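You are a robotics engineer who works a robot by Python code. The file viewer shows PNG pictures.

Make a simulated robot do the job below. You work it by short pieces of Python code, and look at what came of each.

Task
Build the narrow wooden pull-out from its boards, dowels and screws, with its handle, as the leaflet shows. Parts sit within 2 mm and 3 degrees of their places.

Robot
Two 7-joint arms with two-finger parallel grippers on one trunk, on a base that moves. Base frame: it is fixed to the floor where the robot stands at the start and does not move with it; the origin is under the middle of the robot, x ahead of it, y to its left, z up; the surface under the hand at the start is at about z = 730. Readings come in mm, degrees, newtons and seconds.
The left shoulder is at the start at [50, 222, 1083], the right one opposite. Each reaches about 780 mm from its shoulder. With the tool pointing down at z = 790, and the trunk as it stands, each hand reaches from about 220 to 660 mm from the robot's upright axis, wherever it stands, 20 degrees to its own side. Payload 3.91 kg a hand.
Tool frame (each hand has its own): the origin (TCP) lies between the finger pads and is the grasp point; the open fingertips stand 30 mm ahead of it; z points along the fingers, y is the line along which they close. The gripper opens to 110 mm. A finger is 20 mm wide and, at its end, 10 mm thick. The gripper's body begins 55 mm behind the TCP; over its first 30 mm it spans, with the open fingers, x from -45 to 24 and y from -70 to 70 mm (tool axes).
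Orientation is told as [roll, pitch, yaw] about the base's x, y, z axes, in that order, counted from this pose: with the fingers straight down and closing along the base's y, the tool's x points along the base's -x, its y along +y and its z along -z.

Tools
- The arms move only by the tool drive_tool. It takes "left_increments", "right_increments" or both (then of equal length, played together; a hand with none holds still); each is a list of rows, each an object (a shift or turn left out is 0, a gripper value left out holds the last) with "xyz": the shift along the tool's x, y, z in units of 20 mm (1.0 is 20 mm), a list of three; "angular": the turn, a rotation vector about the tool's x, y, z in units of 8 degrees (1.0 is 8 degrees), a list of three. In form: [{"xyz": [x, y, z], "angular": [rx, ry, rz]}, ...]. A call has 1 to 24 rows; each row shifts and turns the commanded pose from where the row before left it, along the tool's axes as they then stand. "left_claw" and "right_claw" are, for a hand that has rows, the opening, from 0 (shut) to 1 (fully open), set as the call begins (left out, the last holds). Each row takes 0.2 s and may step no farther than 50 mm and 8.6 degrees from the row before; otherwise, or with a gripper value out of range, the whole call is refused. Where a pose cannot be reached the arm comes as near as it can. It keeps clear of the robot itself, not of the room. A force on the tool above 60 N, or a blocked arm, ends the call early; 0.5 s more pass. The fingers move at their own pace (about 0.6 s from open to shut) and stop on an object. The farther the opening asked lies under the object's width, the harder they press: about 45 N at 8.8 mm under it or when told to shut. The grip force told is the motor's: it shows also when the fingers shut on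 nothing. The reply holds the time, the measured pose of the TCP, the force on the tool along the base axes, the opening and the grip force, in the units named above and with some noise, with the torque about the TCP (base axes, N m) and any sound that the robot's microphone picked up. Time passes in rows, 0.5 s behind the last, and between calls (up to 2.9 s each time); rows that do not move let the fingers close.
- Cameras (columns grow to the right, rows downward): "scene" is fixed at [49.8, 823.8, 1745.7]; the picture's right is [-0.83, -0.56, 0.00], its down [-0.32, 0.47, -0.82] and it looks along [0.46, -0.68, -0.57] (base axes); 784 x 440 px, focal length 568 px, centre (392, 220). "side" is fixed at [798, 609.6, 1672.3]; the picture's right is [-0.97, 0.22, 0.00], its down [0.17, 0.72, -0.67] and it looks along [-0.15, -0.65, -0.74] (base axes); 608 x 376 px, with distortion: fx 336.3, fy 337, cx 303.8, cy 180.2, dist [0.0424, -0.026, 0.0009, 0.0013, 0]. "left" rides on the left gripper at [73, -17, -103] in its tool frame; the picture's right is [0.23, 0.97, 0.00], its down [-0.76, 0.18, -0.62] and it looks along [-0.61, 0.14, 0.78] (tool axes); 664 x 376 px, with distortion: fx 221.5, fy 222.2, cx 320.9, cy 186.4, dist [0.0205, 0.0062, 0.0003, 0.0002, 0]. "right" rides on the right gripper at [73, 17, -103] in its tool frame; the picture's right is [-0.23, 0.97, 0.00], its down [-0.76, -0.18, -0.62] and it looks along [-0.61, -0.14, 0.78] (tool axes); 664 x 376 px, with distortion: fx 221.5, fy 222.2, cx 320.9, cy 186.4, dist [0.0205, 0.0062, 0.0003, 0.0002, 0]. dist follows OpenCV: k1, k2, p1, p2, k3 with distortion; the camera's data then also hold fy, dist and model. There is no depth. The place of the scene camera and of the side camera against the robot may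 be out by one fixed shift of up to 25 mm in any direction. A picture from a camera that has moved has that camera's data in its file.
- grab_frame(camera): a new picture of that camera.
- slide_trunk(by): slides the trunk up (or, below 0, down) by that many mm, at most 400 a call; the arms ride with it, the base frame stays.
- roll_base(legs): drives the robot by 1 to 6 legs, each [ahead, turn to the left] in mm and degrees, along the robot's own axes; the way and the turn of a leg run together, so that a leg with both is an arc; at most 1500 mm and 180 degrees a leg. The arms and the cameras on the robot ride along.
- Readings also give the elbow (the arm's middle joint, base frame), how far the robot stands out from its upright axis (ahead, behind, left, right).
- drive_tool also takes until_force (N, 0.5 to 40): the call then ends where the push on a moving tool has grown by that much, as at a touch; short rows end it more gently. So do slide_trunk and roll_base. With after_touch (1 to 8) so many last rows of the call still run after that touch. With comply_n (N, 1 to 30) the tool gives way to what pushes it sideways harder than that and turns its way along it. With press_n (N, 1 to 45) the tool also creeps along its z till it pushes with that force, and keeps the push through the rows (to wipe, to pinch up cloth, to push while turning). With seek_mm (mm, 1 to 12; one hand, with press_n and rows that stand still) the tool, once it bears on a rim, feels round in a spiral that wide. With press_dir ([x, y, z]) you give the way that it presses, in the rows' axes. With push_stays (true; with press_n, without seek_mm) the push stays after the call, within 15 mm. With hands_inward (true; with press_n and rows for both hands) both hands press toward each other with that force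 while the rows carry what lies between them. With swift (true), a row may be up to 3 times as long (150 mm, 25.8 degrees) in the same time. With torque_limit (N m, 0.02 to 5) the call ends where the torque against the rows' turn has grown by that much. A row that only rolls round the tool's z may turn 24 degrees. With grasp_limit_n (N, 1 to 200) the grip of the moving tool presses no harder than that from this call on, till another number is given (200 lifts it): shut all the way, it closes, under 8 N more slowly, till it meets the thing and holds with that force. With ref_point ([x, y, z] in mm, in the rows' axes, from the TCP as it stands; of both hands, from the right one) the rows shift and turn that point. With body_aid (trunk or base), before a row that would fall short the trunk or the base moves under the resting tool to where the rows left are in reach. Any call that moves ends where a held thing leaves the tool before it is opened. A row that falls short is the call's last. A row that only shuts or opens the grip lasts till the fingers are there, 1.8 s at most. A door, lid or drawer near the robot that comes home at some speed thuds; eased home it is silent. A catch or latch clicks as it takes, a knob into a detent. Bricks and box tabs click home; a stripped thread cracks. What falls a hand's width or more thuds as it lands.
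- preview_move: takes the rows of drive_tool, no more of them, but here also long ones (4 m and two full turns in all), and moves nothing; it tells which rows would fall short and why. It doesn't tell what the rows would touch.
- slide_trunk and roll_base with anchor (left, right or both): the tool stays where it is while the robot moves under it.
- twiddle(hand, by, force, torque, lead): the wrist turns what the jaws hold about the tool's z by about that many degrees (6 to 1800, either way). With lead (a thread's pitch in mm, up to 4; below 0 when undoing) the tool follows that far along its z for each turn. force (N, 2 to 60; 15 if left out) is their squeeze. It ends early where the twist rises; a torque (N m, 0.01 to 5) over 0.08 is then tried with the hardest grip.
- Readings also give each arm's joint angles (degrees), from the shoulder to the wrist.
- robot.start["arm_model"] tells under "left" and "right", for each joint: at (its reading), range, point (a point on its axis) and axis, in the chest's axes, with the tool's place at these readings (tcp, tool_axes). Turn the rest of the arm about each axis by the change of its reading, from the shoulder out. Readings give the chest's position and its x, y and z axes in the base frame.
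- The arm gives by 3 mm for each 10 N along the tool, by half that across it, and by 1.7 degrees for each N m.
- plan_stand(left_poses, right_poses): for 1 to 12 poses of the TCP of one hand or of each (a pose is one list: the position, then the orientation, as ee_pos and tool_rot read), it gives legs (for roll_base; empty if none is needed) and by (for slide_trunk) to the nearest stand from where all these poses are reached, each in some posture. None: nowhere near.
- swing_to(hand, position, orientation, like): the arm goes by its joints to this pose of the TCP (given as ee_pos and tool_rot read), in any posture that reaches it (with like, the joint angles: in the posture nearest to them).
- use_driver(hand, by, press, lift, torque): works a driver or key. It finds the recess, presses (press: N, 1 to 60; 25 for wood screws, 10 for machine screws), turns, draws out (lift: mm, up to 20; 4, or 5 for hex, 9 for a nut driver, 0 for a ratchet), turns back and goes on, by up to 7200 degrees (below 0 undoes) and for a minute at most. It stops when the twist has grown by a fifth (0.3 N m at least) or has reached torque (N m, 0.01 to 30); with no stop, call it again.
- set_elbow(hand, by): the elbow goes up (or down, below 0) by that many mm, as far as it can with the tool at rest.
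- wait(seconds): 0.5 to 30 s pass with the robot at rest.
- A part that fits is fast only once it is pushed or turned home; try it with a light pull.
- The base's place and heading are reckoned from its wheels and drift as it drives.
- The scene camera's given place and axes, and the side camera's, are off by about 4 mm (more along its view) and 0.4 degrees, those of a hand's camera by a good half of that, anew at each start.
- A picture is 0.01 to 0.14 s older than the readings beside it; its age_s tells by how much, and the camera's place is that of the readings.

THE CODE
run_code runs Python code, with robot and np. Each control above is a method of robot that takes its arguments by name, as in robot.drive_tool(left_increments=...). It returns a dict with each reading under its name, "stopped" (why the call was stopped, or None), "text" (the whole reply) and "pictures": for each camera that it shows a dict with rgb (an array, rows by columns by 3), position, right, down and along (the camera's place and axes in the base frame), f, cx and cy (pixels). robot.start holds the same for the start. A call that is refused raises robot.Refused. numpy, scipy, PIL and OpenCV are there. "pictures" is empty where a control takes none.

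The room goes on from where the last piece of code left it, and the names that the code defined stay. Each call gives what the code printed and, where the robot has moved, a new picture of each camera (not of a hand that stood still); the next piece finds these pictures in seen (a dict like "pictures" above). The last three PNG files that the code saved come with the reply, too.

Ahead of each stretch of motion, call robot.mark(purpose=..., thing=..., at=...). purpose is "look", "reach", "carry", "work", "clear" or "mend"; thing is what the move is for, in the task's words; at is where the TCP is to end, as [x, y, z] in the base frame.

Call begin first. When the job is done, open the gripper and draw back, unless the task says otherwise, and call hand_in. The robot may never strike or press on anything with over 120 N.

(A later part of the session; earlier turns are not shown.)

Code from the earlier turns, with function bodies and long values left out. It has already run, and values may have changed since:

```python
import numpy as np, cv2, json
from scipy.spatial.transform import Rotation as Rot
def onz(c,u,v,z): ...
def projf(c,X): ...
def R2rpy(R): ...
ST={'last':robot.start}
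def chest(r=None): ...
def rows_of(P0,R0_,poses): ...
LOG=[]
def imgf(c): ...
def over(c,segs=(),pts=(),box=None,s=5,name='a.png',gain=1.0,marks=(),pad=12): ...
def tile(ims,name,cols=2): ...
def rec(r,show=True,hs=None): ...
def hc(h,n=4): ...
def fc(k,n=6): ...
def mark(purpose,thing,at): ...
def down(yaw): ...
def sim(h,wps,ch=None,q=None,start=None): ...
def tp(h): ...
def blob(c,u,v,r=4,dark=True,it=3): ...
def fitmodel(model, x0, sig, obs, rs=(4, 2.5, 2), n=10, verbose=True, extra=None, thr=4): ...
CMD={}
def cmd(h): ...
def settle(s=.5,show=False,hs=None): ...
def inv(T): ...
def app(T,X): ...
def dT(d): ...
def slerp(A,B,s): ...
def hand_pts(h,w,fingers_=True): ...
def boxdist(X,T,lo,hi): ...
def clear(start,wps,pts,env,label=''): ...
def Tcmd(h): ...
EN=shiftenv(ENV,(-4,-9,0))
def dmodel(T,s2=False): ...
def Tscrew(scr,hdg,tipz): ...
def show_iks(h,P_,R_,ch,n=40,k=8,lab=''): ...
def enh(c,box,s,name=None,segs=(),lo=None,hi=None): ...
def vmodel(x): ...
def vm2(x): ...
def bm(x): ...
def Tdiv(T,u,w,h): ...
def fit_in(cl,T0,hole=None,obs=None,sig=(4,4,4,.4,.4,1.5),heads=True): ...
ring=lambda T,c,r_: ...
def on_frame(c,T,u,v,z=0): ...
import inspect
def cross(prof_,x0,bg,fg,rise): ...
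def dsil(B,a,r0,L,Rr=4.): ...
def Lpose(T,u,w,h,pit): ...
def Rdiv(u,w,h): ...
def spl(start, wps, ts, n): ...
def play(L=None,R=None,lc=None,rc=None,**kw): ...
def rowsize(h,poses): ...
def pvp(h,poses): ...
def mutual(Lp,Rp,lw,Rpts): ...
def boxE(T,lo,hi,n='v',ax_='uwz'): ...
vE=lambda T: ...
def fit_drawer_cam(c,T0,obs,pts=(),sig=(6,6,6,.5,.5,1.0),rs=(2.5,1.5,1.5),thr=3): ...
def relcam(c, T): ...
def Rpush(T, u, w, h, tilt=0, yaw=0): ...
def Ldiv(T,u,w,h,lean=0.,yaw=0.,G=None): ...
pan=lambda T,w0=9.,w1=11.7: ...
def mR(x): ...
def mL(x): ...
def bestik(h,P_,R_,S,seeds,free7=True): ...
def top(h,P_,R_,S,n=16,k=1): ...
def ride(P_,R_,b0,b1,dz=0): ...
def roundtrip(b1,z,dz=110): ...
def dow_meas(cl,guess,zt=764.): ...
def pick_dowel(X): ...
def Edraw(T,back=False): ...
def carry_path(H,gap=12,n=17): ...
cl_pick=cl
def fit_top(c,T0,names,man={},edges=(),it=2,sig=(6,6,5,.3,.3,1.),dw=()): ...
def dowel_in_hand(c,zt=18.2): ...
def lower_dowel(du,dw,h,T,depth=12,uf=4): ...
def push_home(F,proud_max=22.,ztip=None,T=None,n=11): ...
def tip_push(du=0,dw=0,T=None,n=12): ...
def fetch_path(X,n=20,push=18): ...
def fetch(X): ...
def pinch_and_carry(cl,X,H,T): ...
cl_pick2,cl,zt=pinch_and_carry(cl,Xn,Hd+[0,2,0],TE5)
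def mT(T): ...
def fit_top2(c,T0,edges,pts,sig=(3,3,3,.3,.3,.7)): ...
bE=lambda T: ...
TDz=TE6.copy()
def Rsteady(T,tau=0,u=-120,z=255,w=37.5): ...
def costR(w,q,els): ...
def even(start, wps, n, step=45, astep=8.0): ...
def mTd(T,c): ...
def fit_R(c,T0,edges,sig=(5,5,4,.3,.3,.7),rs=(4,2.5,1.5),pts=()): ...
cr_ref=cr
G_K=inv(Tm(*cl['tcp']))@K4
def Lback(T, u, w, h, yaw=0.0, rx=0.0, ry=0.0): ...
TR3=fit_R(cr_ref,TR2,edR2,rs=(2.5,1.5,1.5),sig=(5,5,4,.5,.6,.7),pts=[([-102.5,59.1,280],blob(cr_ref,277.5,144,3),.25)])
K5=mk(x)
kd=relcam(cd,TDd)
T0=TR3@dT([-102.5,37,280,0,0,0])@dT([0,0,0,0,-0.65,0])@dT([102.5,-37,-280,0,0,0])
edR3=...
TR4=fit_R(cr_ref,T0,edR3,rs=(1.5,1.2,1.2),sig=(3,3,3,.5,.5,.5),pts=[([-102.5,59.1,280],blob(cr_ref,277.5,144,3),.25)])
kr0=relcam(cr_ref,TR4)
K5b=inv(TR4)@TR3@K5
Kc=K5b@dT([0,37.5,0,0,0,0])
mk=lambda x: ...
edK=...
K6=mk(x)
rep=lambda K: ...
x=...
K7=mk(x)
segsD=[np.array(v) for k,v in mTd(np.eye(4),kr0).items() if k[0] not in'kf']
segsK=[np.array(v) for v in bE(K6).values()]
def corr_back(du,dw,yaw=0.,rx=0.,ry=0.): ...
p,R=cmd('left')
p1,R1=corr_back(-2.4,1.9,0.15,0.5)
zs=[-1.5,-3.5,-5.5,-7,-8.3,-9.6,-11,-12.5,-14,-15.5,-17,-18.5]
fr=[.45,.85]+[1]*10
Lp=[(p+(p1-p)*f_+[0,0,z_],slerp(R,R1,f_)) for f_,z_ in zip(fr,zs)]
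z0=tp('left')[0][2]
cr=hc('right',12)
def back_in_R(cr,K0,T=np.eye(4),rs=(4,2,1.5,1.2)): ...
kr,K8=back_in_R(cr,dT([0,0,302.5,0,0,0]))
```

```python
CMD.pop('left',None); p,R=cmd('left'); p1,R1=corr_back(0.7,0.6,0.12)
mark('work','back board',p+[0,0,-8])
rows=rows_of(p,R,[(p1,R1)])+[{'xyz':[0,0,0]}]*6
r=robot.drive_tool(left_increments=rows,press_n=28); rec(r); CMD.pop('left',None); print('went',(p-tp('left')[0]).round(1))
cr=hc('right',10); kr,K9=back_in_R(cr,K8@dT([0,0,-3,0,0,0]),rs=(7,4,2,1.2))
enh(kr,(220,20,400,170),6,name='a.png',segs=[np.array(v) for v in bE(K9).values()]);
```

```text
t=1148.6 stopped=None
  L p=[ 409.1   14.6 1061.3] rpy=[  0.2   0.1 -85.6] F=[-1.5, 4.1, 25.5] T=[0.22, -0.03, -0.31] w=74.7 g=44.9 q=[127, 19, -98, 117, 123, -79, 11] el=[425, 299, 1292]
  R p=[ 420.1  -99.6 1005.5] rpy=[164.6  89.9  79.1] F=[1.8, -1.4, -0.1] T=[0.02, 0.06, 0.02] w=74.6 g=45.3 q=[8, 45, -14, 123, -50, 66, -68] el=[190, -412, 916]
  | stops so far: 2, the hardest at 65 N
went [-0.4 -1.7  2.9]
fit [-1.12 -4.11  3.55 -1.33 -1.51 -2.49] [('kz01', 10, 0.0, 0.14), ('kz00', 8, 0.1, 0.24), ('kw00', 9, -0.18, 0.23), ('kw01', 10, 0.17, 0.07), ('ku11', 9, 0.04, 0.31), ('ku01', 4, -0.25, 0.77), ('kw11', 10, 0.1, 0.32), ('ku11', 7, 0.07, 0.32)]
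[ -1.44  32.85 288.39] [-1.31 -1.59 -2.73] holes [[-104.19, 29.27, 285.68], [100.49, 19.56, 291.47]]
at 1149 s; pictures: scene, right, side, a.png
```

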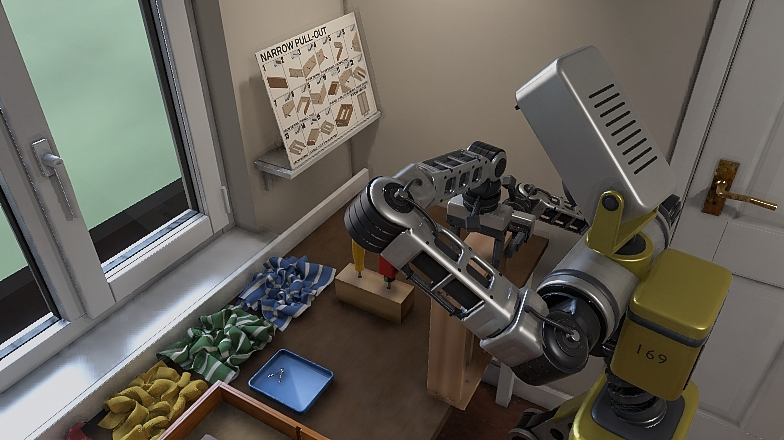

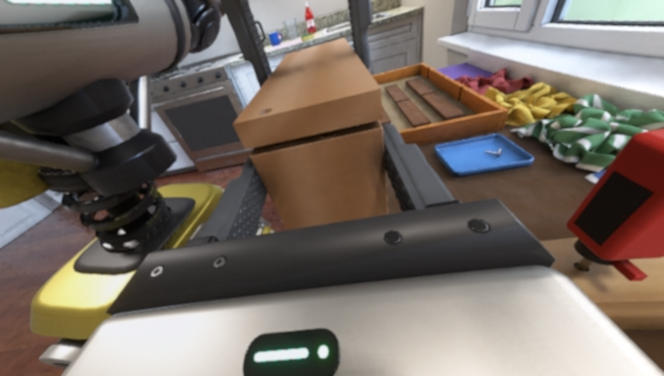

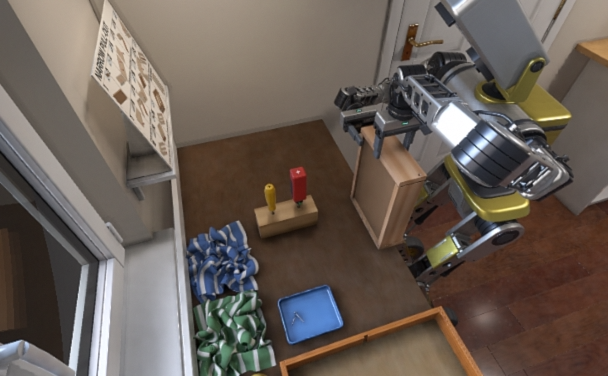

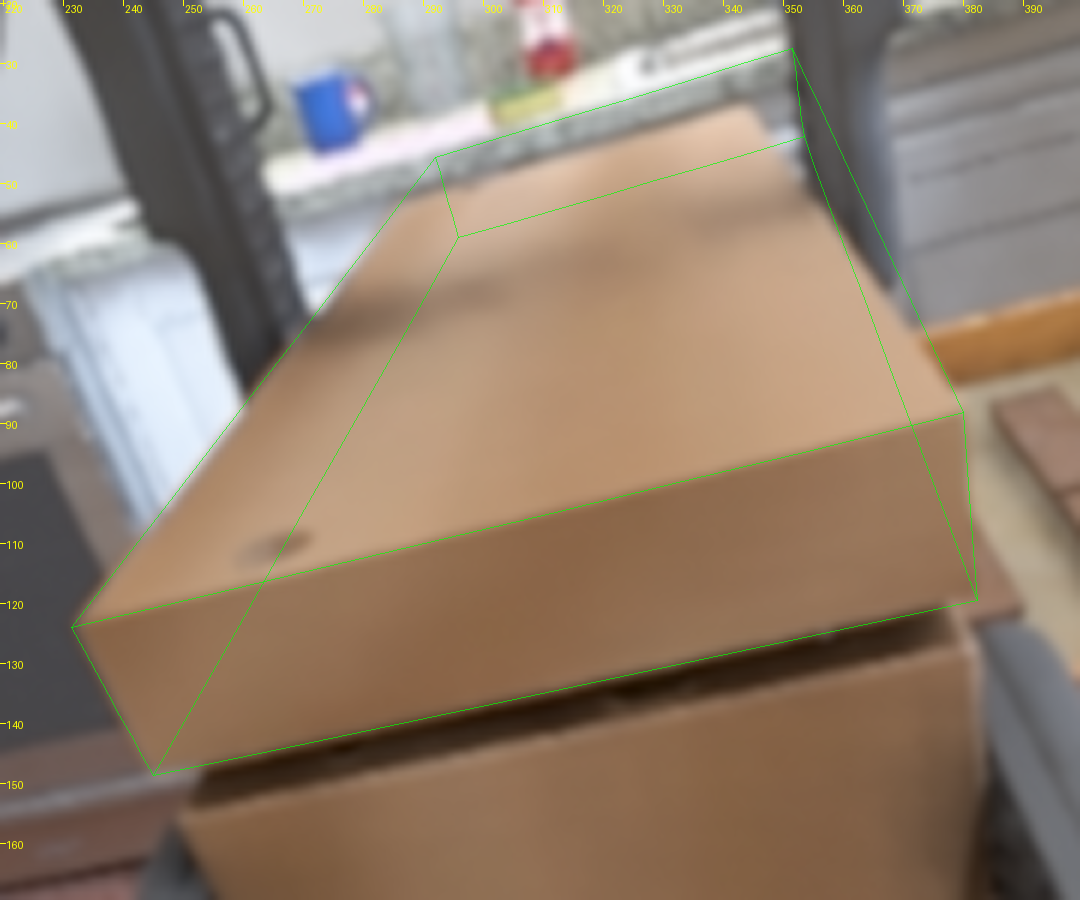

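```python
kr,K9=back_in_R(cr,dT([0,0,300.2,0,0,0]),rs=(2,1.5,1.2))
pm,Rm=tp('left'); Rk=down(-85.4)
CMD['left']=(pm-[0,0,10.5],Rm); mark('clear','back board',pm+[0,0,25])
r=play(L=[(pm-[0,0,4],Rm),(pm,Rm)]); CMD.pop('left',None); p,R=cmd('left')
r=play(L=[(p,R),(p+[0,0,12],R),(p+[0,0,26],Rk)],lc=0.79)
TDk=TDz.copy(); TDk[:3,3]+=(pm+Rm@(G_K@np.array([0,37.5,0,1]))[:3])-app(TDz,[0,37.5,300.2]); print(TDk[:3,3]-TDz[:3,3])
```

```text
fit [-0.68  0.07 -0.32 -0.41  0.07 -0.11] [('kz01', 10, 0.05, 0.07), ('kz00', 8, -0.15, 0.25), ('kw00', 9, -0.18, 0.08), ('kw01', 10, 0.06, 0.06), ('ku11', 9, -0.04, 0.28), ('ku01', 9, 0.12, 0.13), ('kw11', 10, -0.06, 0.23), ('ku11', 10, -0.05, 0.18)]
[ -0.7   37.47 284.88] [-0.41  0.07 -0.11] holes [[-103.21, 29.22, 285.07], [101.79, 28.81, 284.81]]
t=1149.2 stopped=None
  L p=[ 409.3   12.5 1060.9] rpy=[ -0.2   0.1 -85.6] F=[-1.0, 1.3, 1.2] T=[-0.02, -0.14, -0.25] w=74.7 g=45.3 q=[127, 19, -98, 117, 124, -80, 11] el=[422, 299, 1290]
  | stops so far: 2, the hardest at 65 N
  err left [-0.2  2.1  0.4] 0.35
t=1150.7 stopped=None
  L p=[ 409.4   14.1 1087.1] rpy=[  0.    0.1 -85.2] F=[0.4, 0.3, -0.3] T=[-0.03, -0.03, -0.04] w=86.3 g=0.0 q=[128, 19, -95, 115, 126, -83, 10] el=[420, 301, 1300]
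  | stops so far: 2, the hardest at 65 N
  err left [-0.1 -1.6 -0.2] 0.24
[-1.75 -1.47 -0.83]
at 1151 s; pictures: scene, left, side
```

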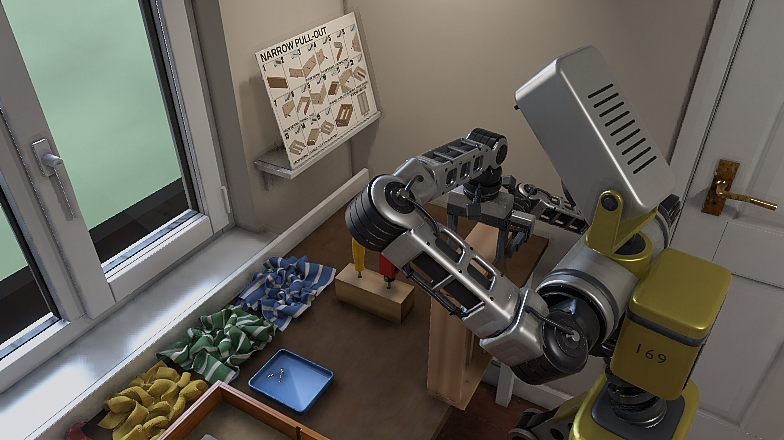

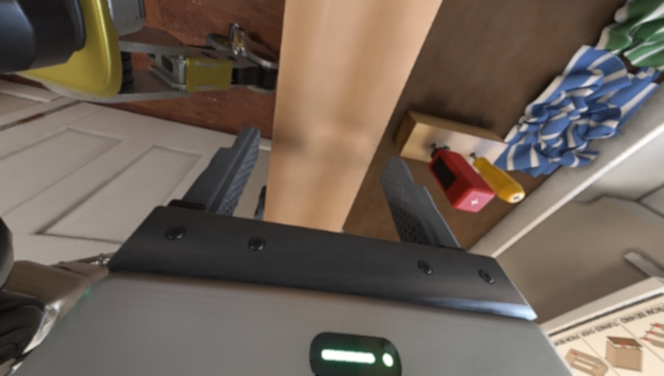

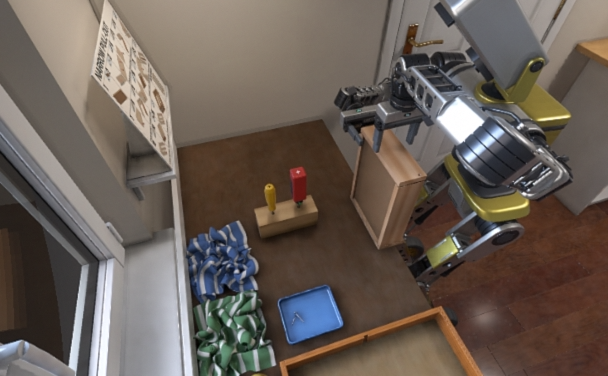

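```python
def push_at(u,w,htop,T,R_,n=7,via=None,rows=9):
    p,R=cmd('left'); tgt=app(T,[u,w,htop+3])+[0,0,30]
    wv=([via] if via is not None else [])+[(tgt+(p-tgt)*[.15,.15,0]+[0,0,7],slerp(R,R_,.85)),(tgt,R_)]
    Lp=spl((p,R),wv,[.7,1] if via is None else [.25,.75,1],n); Lp.append(Lp[-1])
    mark('reach','back board',tgt); t=pvp('left',Lp)
    if t!='every row is in reach': print(t); return
    r=play(L=Lp,lc=0.01)
    if r['stopped']: return
    z0=tp('left')[0]; mark('work','back board',tgt-[0,0,8])
    r=robot.drive_tool(left_increments=[{'xyz':[0,0,0]}]*rows,press_n=45); rec(r); CMD.pop('left',None); print('went',(z0-tp('left')[0]).round(1)); return r
r=push_at(-95,30,300,TDk,Rk)
cr=hc('right',10); k=dict(kr0); k['rgb']=cr['rgb']; k['rgbf']=imgf(cr)
enh(k,(220,20,400,170),6,name='a.png',segs=[np.array(v) for v in bE(dT([-0.7,0,295,0,0,0])).values()]);
```

```text
t=1152.3 stopped=None
  L p=[ 424.7  -77.7 1076.5] rpy=[ -0.2   0.2 -85. ] F=[0.1, -0.2, -0.6] T=[0.0, 0.01, 0.01] w=0.0 g=35.0 q=[126, 2, -97, 96, 125, -82, 9] el=[431, 206, 1297]
  | stops so far: 2, the hardest at 65 N
  err left [ 0.  -1.4  0.2] 0.45
t=1154.3 stopped=None
  L p=[ 423.7  -79.  1070.5] rpy=[  0.3  -0.  -84.9] F=[0.2, 0.0, 45.6] T=[0.41, 0.12, 0.0] w=0.0 g=35.3 q=[125, 2, -97, 97, 124, -81, 10] el=[430, 208, 1292]
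  R p=[ 419.4  -99.1 1006.1] rpy=[-179.2   89.7   95.4] F=[2.8, -1.6, 0.4] T=[-0.12, 0.1, 0.02] w=74.6 g=44.5 q=[8, 45, -14, 123, -49, 66, -68] el=[189, -411, 914]
  | stops so far: 2, the hardest at 65 N
went [1.  1.3 6. ]
at 1154 s; pictures: scene, right, left, side, a.png
```

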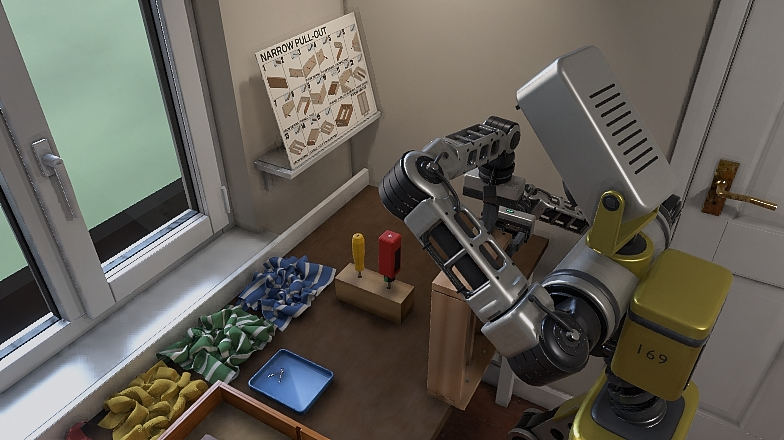

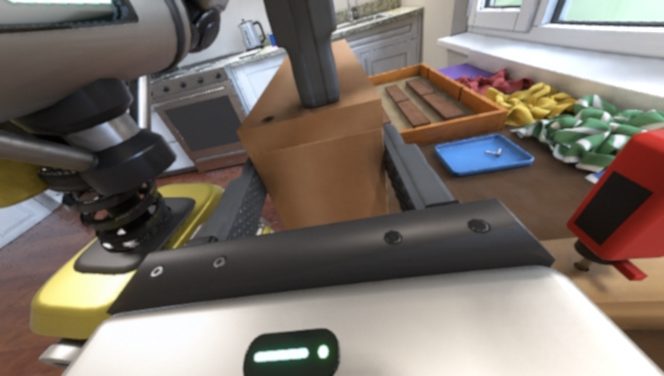

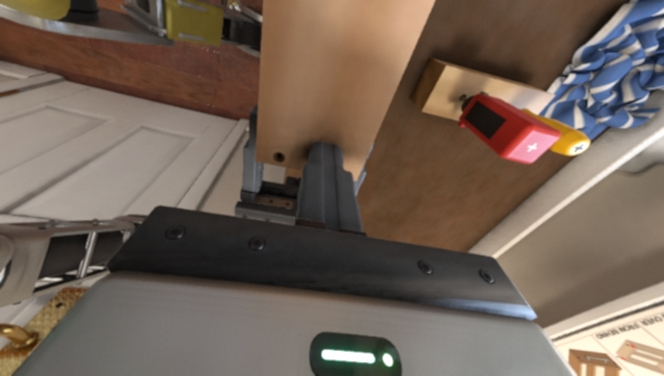

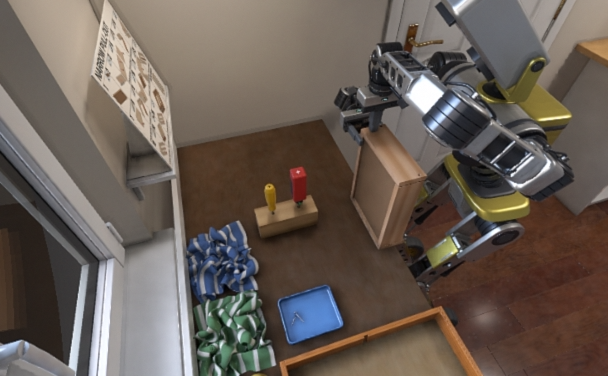

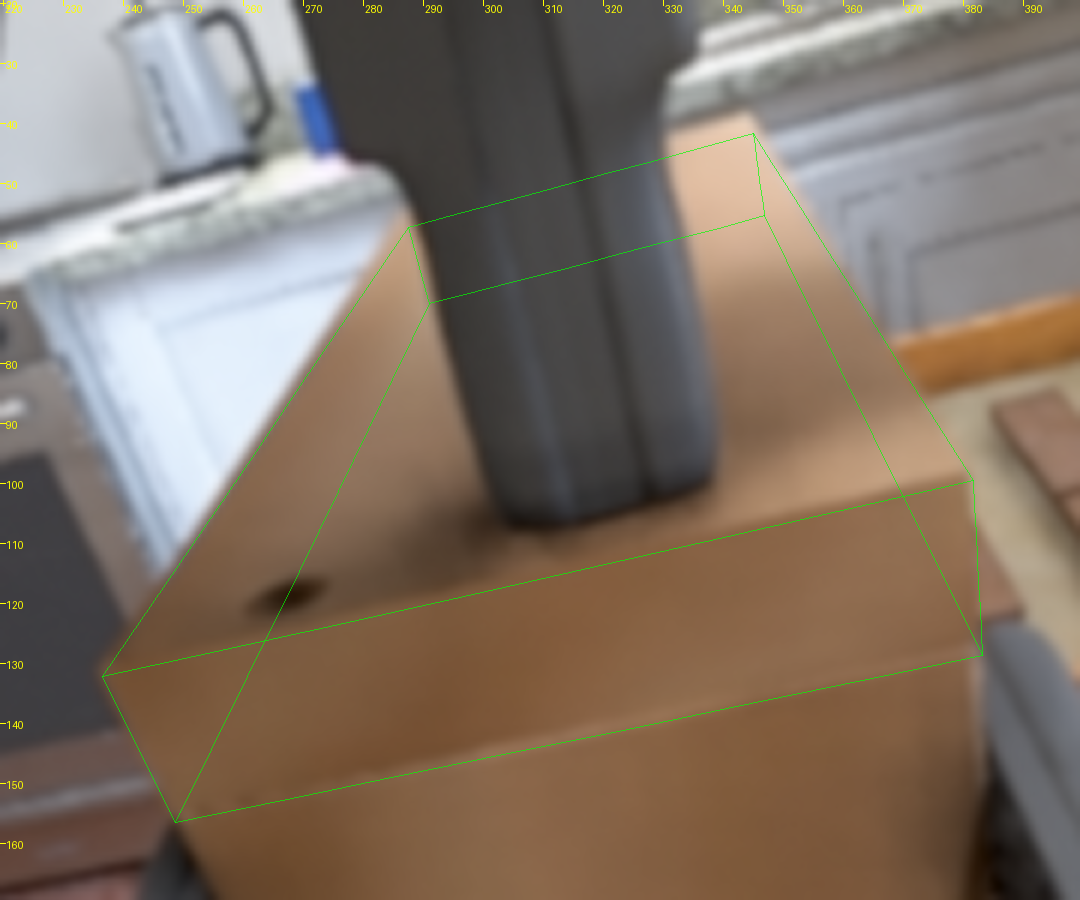

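```python
pm,Rm=tp('left'); CMD['left']=(pm-[0,0,18],Rk)
mark('reach','back board',app(TDk,[95,30,333]))
r=play(L=[(pm-[0,0,4],Rk),(pm+[0,4,12],Rk)]); CMD.pop('left',None)
r=push_at(95,30,299.5,TDk,down(-20),n=10,via=(cmd('left')[0]+[-3,35,8],down(-72)))
cr=hc('right',10); k=dict(kr0); k['rgb']=cr['rgb']; k['rgbf']=imgf(cr)
enh(k,(220,20,400,170),6,name='a.png',segs=[np.array(v) for v in bE(dT([-0.7,0,295,0,0,0])).values()]);
```

```text
t=1155.1 stopped=None
  L p=[ 424.2  -72.3 1081. ] rpy=[ -0.2   0.3 -85.1] F=[-0.1, -1.1, -0.3] T=[-0.02, 0.0, 0.01] w=0.0 g=34.6 q=[125, 3, -96, 97, 125, -83, 10] el=[429, 215, 1295]
  | stops so far: 2, the hardest at 65 N
  err left [-0.6 -2.7  1.4] 0.44
Traceback (most recent call last):
  File "code483", line 4, in <module>
    r=push_at(95,30,299.5,TDk,down(-20),n=10,via=(cmd('left')[0]+[-3,35,8],down(-72)))
  File "code482", line 7, in push_at
    r=play(L=Lp,lc=0.01)
  File "code408", line 13, in play
    r=robot.drive_tool(**a,**kw); rec(r,True,list(W))
Refused: row 5 steps farther than a row can; nothing moved
at 1155 s; pictures: scene, right, left, side
```

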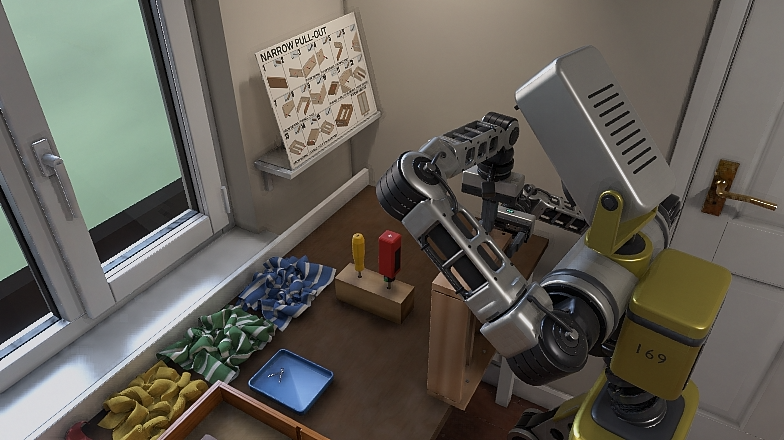

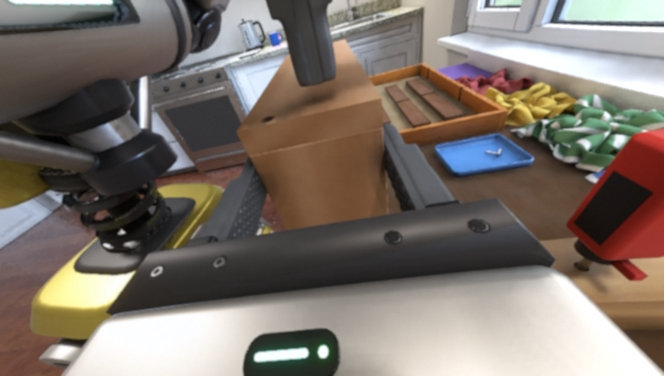

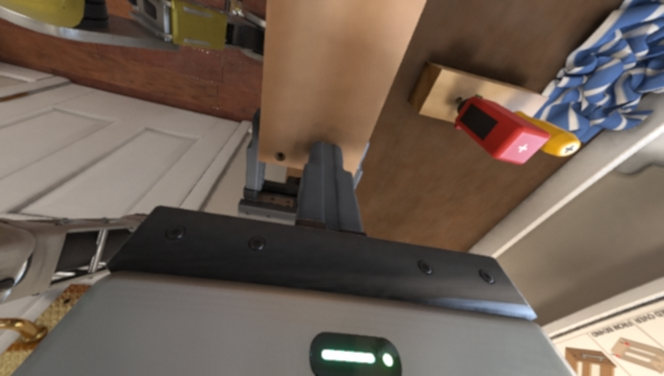

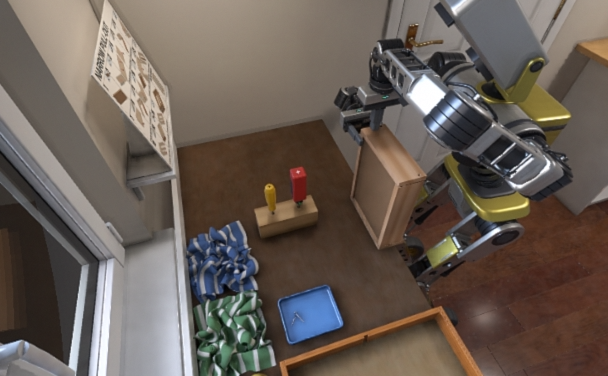

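```python
r=push_at(95,30,300,TDk,down(-20),n=12,via=(cmd('left')[0]+[-3,42,8],down(-68)))
cr=hc('right',10); k=dict(kr0); k['rgb']=cr['rgb']; k['rgbf']=imgf(cr)
enh(k,(220,20,400,170),6,name='a.png',segs=[np.array(v) for v in bE(dT([-0.7,0,295,0,0,0])).values()]);
```

```text
t=1157.9 stopped=None
  L p=[ 408.7  108.7 1075.3] rpy=[ -0.2  -0.4 -20. ] F=[-0.3, 0.2, -0.1] T=[0.02, 0.04, 0.02] w=0.0 g=34.8 q=[142, 37, -111, 128, 130, -77, 63] el=[359, 392, 1314]
  | stops so far: 2, the hardest at 65 N
  err left [0.4 1.5 1.3] 0.42
t=1159.9 stopped=None
  L p=[ 408.1  109.8 1070.5] rpy=[ -0.   -0.6 -20.1] F=[-0.3, 6.8, 46.2] T=[0.29, 0.29, -0.04] w=0.0 g=34.5 q=[141, 37, -111, 129, 129, -77, 64] el=[362, 391, 1312]
  R p=[ 419.4  -98.9 1006. ] rpy=[-177.2   89.8   97.4] F=[3.3, -1.1, -0.3] T=[0.17, 0.08, 0.12] w=74.6 g=44.5 q=[8, 45, -14, 123, -50, 66, -68] el=[189, -414, 916]
  | stops so far: 2, the hardest at 65 N
went [ 0.7 -1.   4.8]
at 1160 s; pictures: scene, right, left, side, a.png
```

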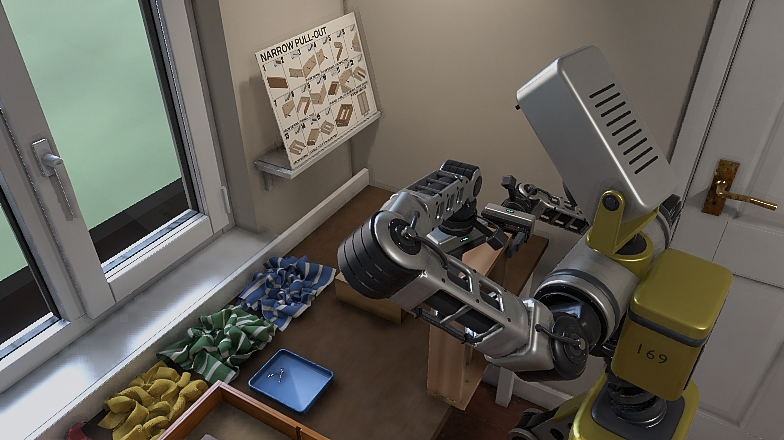

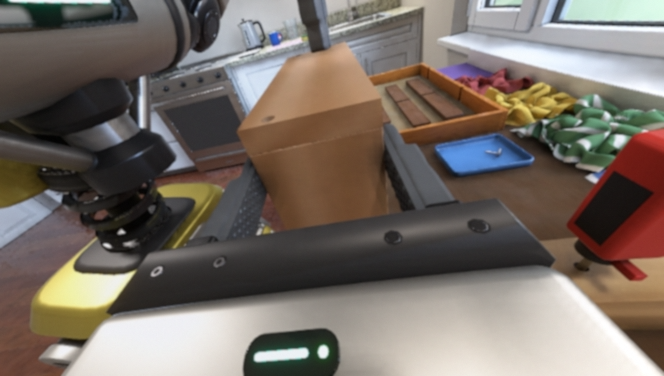

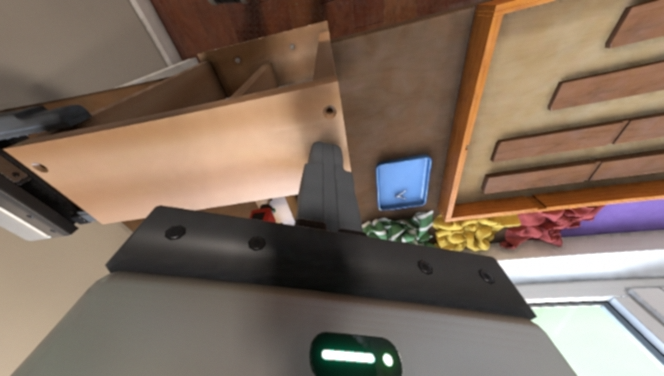

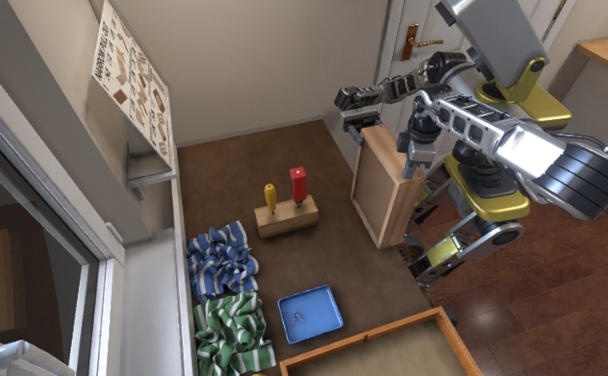

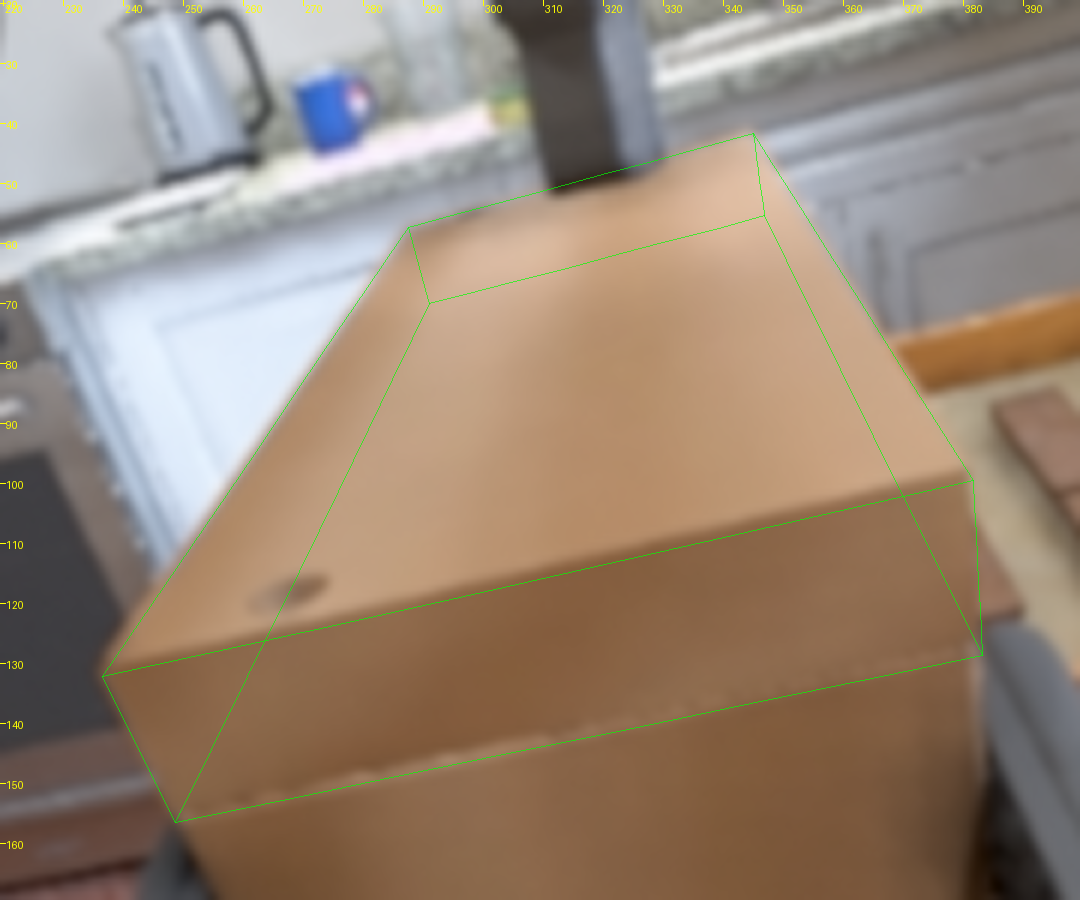

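```python
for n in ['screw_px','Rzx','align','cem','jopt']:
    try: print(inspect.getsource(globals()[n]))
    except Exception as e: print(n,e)
for i in list(range(229,231))+list(range(240,270)):
    e=LOG[i]; print(i,e['t'],np.round(e['left_ee_pos'],1).tolist(),np.round(e['left_tool_rot'],1).tolist(),'w',e['left_grip_width'],'g',e['left_grasp_force'],e['left_ft_force'],np.round(e['left_joint angles']).astype(int).tolist(),(e['stopped'] or '')[:30])
for i in range(272,279): print(i,LOG[i]['t'],np.round(LOG[i]['left_ee_pos'],1).tolist(),np.round(LOG[i]['left_tool_rot'],1).tolist(),[l for l in LOG[i]['text'].split('\n') if not l.startswith(('t:','left_','right_','trunk','robot x','stands','chest','left joints','right joints'))])
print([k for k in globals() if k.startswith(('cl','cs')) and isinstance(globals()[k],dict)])
```

```text
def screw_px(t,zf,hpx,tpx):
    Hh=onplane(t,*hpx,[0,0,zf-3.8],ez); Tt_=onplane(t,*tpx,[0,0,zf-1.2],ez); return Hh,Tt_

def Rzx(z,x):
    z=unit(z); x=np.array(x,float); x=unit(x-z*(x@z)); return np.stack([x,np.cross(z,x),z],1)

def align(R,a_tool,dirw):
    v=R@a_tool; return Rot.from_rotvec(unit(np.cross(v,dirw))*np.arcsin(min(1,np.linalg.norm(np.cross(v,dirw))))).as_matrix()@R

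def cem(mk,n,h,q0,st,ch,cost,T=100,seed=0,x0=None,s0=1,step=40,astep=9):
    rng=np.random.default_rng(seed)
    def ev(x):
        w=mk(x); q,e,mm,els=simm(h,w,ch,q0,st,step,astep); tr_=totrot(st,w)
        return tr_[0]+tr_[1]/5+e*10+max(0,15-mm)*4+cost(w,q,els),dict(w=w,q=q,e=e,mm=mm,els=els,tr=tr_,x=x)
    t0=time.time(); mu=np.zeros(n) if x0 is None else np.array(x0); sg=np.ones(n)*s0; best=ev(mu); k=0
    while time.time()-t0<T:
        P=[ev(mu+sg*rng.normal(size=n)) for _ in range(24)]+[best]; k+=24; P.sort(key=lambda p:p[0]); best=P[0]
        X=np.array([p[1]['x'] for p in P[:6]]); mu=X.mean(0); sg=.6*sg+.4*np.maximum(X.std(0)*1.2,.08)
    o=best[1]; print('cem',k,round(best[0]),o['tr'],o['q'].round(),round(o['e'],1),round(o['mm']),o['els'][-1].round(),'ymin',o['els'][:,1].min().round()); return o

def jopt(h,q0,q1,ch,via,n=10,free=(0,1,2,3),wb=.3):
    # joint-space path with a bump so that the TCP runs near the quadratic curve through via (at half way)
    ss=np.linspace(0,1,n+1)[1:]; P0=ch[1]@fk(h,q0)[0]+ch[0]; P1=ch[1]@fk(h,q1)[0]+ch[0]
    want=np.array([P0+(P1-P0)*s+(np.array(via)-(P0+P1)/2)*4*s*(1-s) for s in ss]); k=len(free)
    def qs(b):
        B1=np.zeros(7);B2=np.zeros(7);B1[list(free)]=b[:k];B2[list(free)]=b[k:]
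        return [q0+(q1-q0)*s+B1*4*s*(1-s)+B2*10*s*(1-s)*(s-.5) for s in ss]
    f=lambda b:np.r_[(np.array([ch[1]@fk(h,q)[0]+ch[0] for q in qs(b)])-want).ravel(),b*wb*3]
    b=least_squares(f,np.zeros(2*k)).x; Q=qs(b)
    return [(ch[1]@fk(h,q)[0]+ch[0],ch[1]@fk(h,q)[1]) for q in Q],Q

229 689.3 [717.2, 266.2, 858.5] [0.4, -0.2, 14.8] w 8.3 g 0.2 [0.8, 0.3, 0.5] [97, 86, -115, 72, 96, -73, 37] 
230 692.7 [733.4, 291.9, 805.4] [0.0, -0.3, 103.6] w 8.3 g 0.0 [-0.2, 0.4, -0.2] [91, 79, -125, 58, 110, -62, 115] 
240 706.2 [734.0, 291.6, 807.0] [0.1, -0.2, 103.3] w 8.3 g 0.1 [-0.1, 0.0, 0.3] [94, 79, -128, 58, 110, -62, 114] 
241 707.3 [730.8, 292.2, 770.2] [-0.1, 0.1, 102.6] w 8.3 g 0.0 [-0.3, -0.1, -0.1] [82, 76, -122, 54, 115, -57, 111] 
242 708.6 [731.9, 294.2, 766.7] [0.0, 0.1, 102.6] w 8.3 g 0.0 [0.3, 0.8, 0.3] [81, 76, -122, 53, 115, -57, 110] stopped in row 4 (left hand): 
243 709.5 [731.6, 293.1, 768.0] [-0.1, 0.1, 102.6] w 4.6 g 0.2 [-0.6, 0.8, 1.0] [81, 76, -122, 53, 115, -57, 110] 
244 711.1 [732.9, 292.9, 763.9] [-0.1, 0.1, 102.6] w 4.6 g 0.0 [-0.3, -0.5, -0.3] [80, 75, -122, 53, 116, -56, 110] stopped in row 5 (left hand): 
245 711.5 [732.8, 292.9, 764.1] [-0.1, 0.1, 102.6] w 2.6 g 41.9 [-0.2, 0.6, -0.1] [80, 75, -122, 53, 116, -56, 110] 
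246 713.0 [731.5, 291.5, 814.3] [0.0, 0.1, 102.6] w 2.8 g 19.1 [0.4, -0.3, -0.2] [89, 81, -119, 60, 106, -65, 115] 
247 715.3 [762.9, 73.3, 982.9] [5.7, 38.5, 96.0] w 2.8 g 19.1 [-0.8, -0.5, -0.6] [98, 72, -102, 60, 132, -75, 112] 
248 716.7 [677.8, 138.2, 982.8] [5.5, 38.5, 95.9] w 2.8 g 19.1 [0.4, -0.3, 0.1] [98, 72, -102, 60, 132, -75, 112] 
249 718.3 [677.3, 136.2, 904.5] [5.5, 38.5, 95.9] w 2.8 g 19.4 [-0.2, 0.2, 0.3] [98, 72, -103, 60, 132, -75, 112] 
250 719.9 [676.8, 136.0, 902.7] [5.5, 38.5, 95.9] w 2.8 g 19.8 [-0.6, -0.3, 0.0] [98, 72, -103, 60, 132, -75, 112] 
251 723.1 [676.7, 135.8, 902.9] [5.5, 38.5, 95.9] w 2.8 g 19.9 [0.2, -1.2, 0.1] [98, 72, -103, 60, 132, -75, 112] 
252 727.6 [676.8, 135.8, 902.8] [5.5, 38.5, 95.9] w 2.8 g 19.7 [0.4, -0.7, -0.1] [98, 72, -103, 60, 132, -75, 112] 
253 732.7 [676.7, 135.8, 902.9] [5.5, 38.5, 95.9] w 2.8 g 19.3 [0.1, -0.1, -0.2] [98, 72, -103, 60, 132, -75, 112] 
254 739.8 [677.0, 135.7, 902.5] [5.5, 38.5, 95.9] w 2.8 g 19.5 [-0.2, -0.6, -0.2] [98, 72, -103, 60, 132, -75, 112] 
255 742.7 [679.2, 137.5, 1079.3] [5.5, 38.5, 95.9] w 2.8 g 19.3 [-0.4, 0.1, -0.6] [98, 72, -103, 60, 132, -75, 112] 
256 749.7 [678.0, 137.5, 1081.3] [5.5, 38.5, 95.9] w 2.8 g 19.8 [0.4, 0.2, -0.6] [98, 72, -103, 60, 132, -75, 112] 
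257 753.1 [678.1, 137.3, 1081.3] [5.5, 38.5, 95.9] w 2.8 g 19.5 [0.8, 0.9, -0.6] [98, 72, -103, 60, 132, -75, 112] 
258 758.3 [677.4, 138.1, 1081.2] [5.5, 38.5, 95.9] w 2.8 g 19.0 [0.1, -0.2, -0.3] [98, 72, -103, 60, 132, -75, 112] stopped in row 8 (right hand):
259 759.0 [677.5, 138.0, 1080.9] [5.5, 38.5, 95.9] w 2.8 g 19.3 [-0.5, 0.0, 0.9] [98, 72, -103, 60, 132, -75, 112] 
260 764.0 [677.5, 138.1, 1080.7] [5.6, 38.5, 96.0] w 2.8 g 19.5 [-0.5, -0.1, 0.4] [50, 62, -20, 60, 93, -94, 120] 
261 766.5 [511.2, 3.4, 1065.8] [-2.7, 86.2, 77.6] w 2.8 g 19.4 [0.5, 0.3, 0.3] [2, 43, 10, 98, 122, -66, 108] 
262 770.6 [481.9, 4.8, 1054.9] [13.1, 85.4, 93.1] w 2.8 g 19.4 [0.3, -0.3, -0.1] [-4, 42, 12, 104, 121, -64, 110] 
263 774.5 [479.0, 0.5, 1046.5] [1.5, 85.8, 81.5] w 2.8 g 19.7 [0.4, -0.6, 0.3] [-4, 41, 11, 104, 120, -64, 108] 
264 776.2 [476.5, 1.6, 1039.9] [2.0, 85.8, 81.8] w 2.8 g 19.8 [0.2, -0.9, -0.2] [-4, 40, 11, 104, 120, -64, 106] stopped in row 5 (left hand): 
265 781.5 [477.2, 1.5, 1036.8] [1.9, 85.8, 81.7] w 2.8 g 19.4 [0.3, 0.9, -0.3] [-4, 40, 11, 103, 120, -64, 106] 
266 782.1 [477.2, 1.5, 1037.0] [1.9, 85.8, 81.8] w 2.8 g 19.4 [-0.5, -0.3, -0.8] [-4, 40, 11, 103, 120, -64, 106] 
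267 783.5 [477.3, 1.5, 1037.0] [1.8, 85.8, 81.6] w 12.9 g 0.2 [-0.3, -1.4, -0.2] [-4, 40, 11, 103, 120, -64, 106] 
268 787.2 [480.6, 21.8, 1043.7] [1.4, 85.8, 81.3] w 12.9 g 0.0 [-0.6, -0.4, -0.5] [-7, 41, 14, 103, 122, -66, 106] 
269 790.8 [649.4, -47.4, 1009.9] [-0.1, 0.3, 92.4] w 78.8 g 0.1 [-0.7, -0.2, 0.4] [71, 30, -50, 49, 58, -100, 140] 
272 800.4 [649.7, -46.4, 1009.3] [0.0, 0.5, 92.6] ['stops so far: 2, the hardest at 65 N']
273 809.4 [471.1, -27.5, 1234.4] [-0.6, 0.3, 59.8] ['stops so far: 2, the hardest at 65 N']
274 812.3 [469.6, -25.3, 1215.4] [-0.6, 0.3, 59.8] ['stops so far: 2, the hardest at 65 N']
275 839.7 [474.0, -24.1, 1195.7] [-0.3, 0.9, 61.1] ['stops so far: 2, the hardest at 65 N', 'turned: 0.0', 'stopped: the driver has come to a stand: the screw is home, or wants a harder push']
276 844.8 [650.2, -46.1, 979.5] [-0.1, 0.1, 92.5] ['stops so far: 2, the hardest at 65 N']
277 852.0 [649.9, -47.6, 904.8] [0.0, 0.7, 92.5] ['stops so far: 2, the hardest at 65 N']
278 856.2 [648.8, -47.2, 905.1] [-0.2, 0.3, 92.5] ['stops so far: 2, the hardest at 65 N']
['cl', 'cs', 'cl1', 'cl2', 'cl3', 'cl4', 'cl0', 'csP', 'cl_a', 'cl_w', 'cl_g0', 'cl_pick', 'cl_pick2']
at 1160 s; pictures: none, as the robot has not moved
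```

```python
cl=hc('left',8); cs=fc('scene',8); cd=fc('side',8)
def zoomat(c,X,rad,s,segs=()):
    u,v=projf(c,X)[0]; return over(c,segs=segs,box=(int(u-rad),int(v-rad),int(u+rad),int(v+rad)),s=s,name=None)
X0=[733,265,736.]
tile([zoomat(cl,X0,16,15),zoomat(cs,X0,20,12),zoomat(cd,X0,16,15),zoomat(cl_pick,X0,30,8),zoomat(cl_pick2,X0,40,6)],'a.png',cols=3)
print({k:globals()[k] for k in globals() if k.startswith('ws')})
```

```text
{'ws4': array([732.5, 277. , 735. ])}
at 1160 s; pictures: a.png
```

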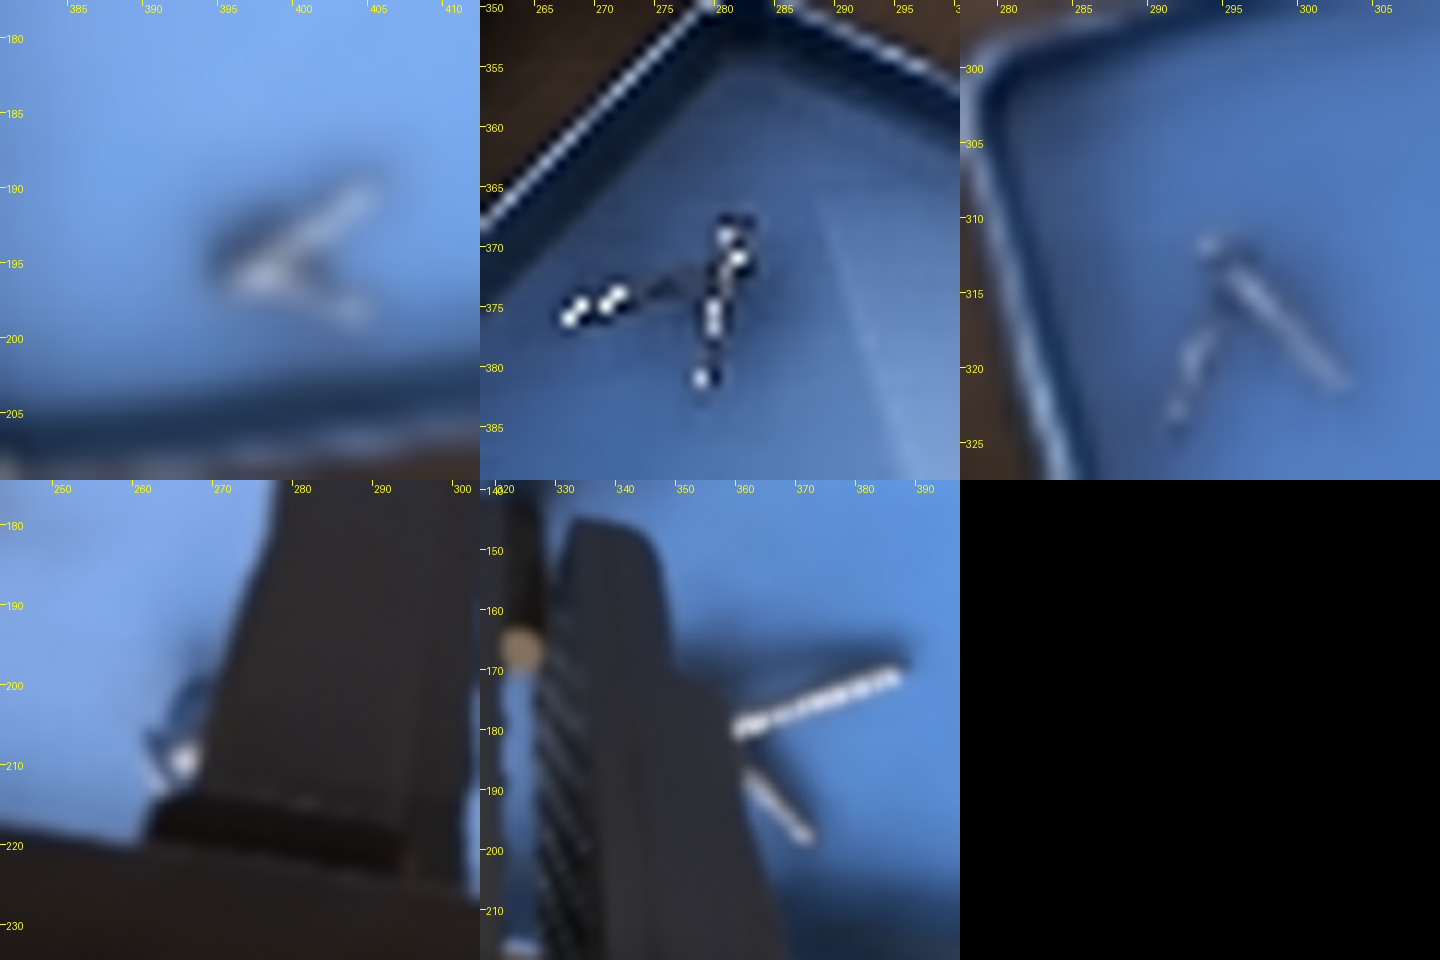

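```python
print(onz(cl_pick2,387,171,735.5).round(1),onz(cl_pick2,360,180,739).round(1),'|',onz(cl_pick2,372.5,198.5,735.5).round(1),onz(cl_pick2,362,187,736.5).round(1))
print(onz(cl,396.5,196,740).round(1),onz(cs,281.5,369.5,742).round(1),onz(cs,279,381,735).round(1),onz(cs,268,376,735).round(1))
Sn=chest(); qL=np.array(ST['last']['left_joint angles'])
SH=[app(TDk,[102.5,59.1,295]),app(TDk,[-102.5,59.1,295])]; print(np.round(SH,1))
for lab,S_,hds in(('screw 2',SH[1],(-165,-172)),('screw 1',SH[0],(-110,-135))):
    for hd in hds:
        T=Tscrew(S_,hd,S_[2]-8); X=app(T,hand_pts('left',13)); d={n:round(float(boxdist(X,*v).min()),1) for n,v in Edraw(TDk,True).items() if n in('backb','panel','side1','side2')}
        show_iks('left',T[:3,3],T[:3,:3],Sn,n=40,k=5,lab='%s %d %s %s'%(lab,hd,T[:3,3].round(),d))
```

```text
[718.3 283.5 735.5] [730.7 265.1 739. ] | [748.4 285.2 735.5] [738.6 270.7 736.5]
[734.1 261.9 740. ] [731.1 267.4 742. ] [718.1 290.  735. ] [747.8 293.6 735. ]
[[ 379.5  115.4 1038.7]
 [ 396.3  -88.9 1038.7]]
screw 2 -165 [ 423.  -82. 1051.] {'side1': 113.8, 'side2': 15.5, 'panel': 12.9, 'backb': 0.5}
    9 [61, -1, -55, 70, 140, -106, 108] [450, 198, 988]
    12 [66, 2, -64, 70, -33, 103, -78] [462, 212, 1011]
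    17 [74, 5, -78, 70, -22, 98, -86] [475, 224, 1048]
    18 [101, 1, -121, 70, 15, 97, -114] [479, 203, 1172]
    17 [105, -1, -126, 70, 20, 98, -118] [475, 194, 1187]
screw 2 -172 [ 424.  -85. 1051.] {'side1': 124.6, 'side2': 15.5, 'panel': 12.9, 'backb': 0.5}
    9 [77, 0, -81, 62, -19, 106, -89] [476, 196, 1060]
    10 [100, -5, -121, 62, 15, 105, -114] [475, 175, 1166]
    9 [103, -7, -127, 62, 20, 106, -118] [471, 166, 1179]
screw 1 -110 [ 389.  141. 1051.] {'side1': 15.5, 'side2': 189.7, 'panel': 20.8, 'backb': 0.5}
    10 [11, 15, 16, 130, 122, -105, 144] [265, 316, 846]
    14 [10, 19, 14, 130, -57, 101, -38] [261, 334, 850]
    14 [9, 20, 14, 130, -56, 100, -39] [259, 340, 852]
    14 [6, 61, -6, 130, -34, 69, -69] [241, 496, 982]
    14 [-32, 118, 7, 130, 19, 61, -129] [297, 494, 1232]
screw 1 -135 [ 399.  135. 1051.] {'side1': 15.5, 'side2': 184.5, 'panel': 13.3, 'backb': 0.5}
    9 [24, 27, -8, 114, 137, -106, 131] [324, 362, 888]
    10 [24, 29, -9, 114, -43, 105, -50] [324, 370, 892]
    29 [46, 58, -48, 114, -23, 86, -79] [336, 475, 1017]
at 1160 s; pictures: none, as the robot has not moved
```

```python
pm,Rm=tp('left'); R20=down(-20); CMD['left']=(pm-[0,0,18.5],R20)
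hovS=(np.array([723.3,276.1,800.]),down(124))
w=[(pm+[0,0,10],R20),(pm+[25,22,28],down(-8)),(np.array([520,195,1075.]),down(25)),(np.array([650,260,950.]),down(75)),(hovS[0]+[-6,-2,45],down(112)),hovS]
Lp=[(pm-[0,0,4],R20),(pm+[0,0,10],R20)]; Lp+=even(Lp[-1],w[1:],21,step=40,astep=7.6); Lp.append(Lp[-1])
print(len(Lp),rowsize('left',Lp),pvp('left',Lp)); sim('left',Lp[2:]); clear(Lp[1],Lp[2:],hand_pts('left',8),{**Edraw(TDk,True),'frame':EN['frame']})
```

```text
24 (np.float64(28.6), np.float64(6.9)) every row is in reach
  sim left q [  93.   24. -140.   47.  130.  -60.  139.] err 0.0 minmargin 7 elbow [ 473.  325. 1125.] y 325.0 426.0 zmin 1125.0
  clear  {'side1': (27, [408, 110, 1081]), 'panel': (21, [408, 110, 1081]), 'backb': (12, [408, 110, 1081])}
at 1160 s; pictures: scene, side
```

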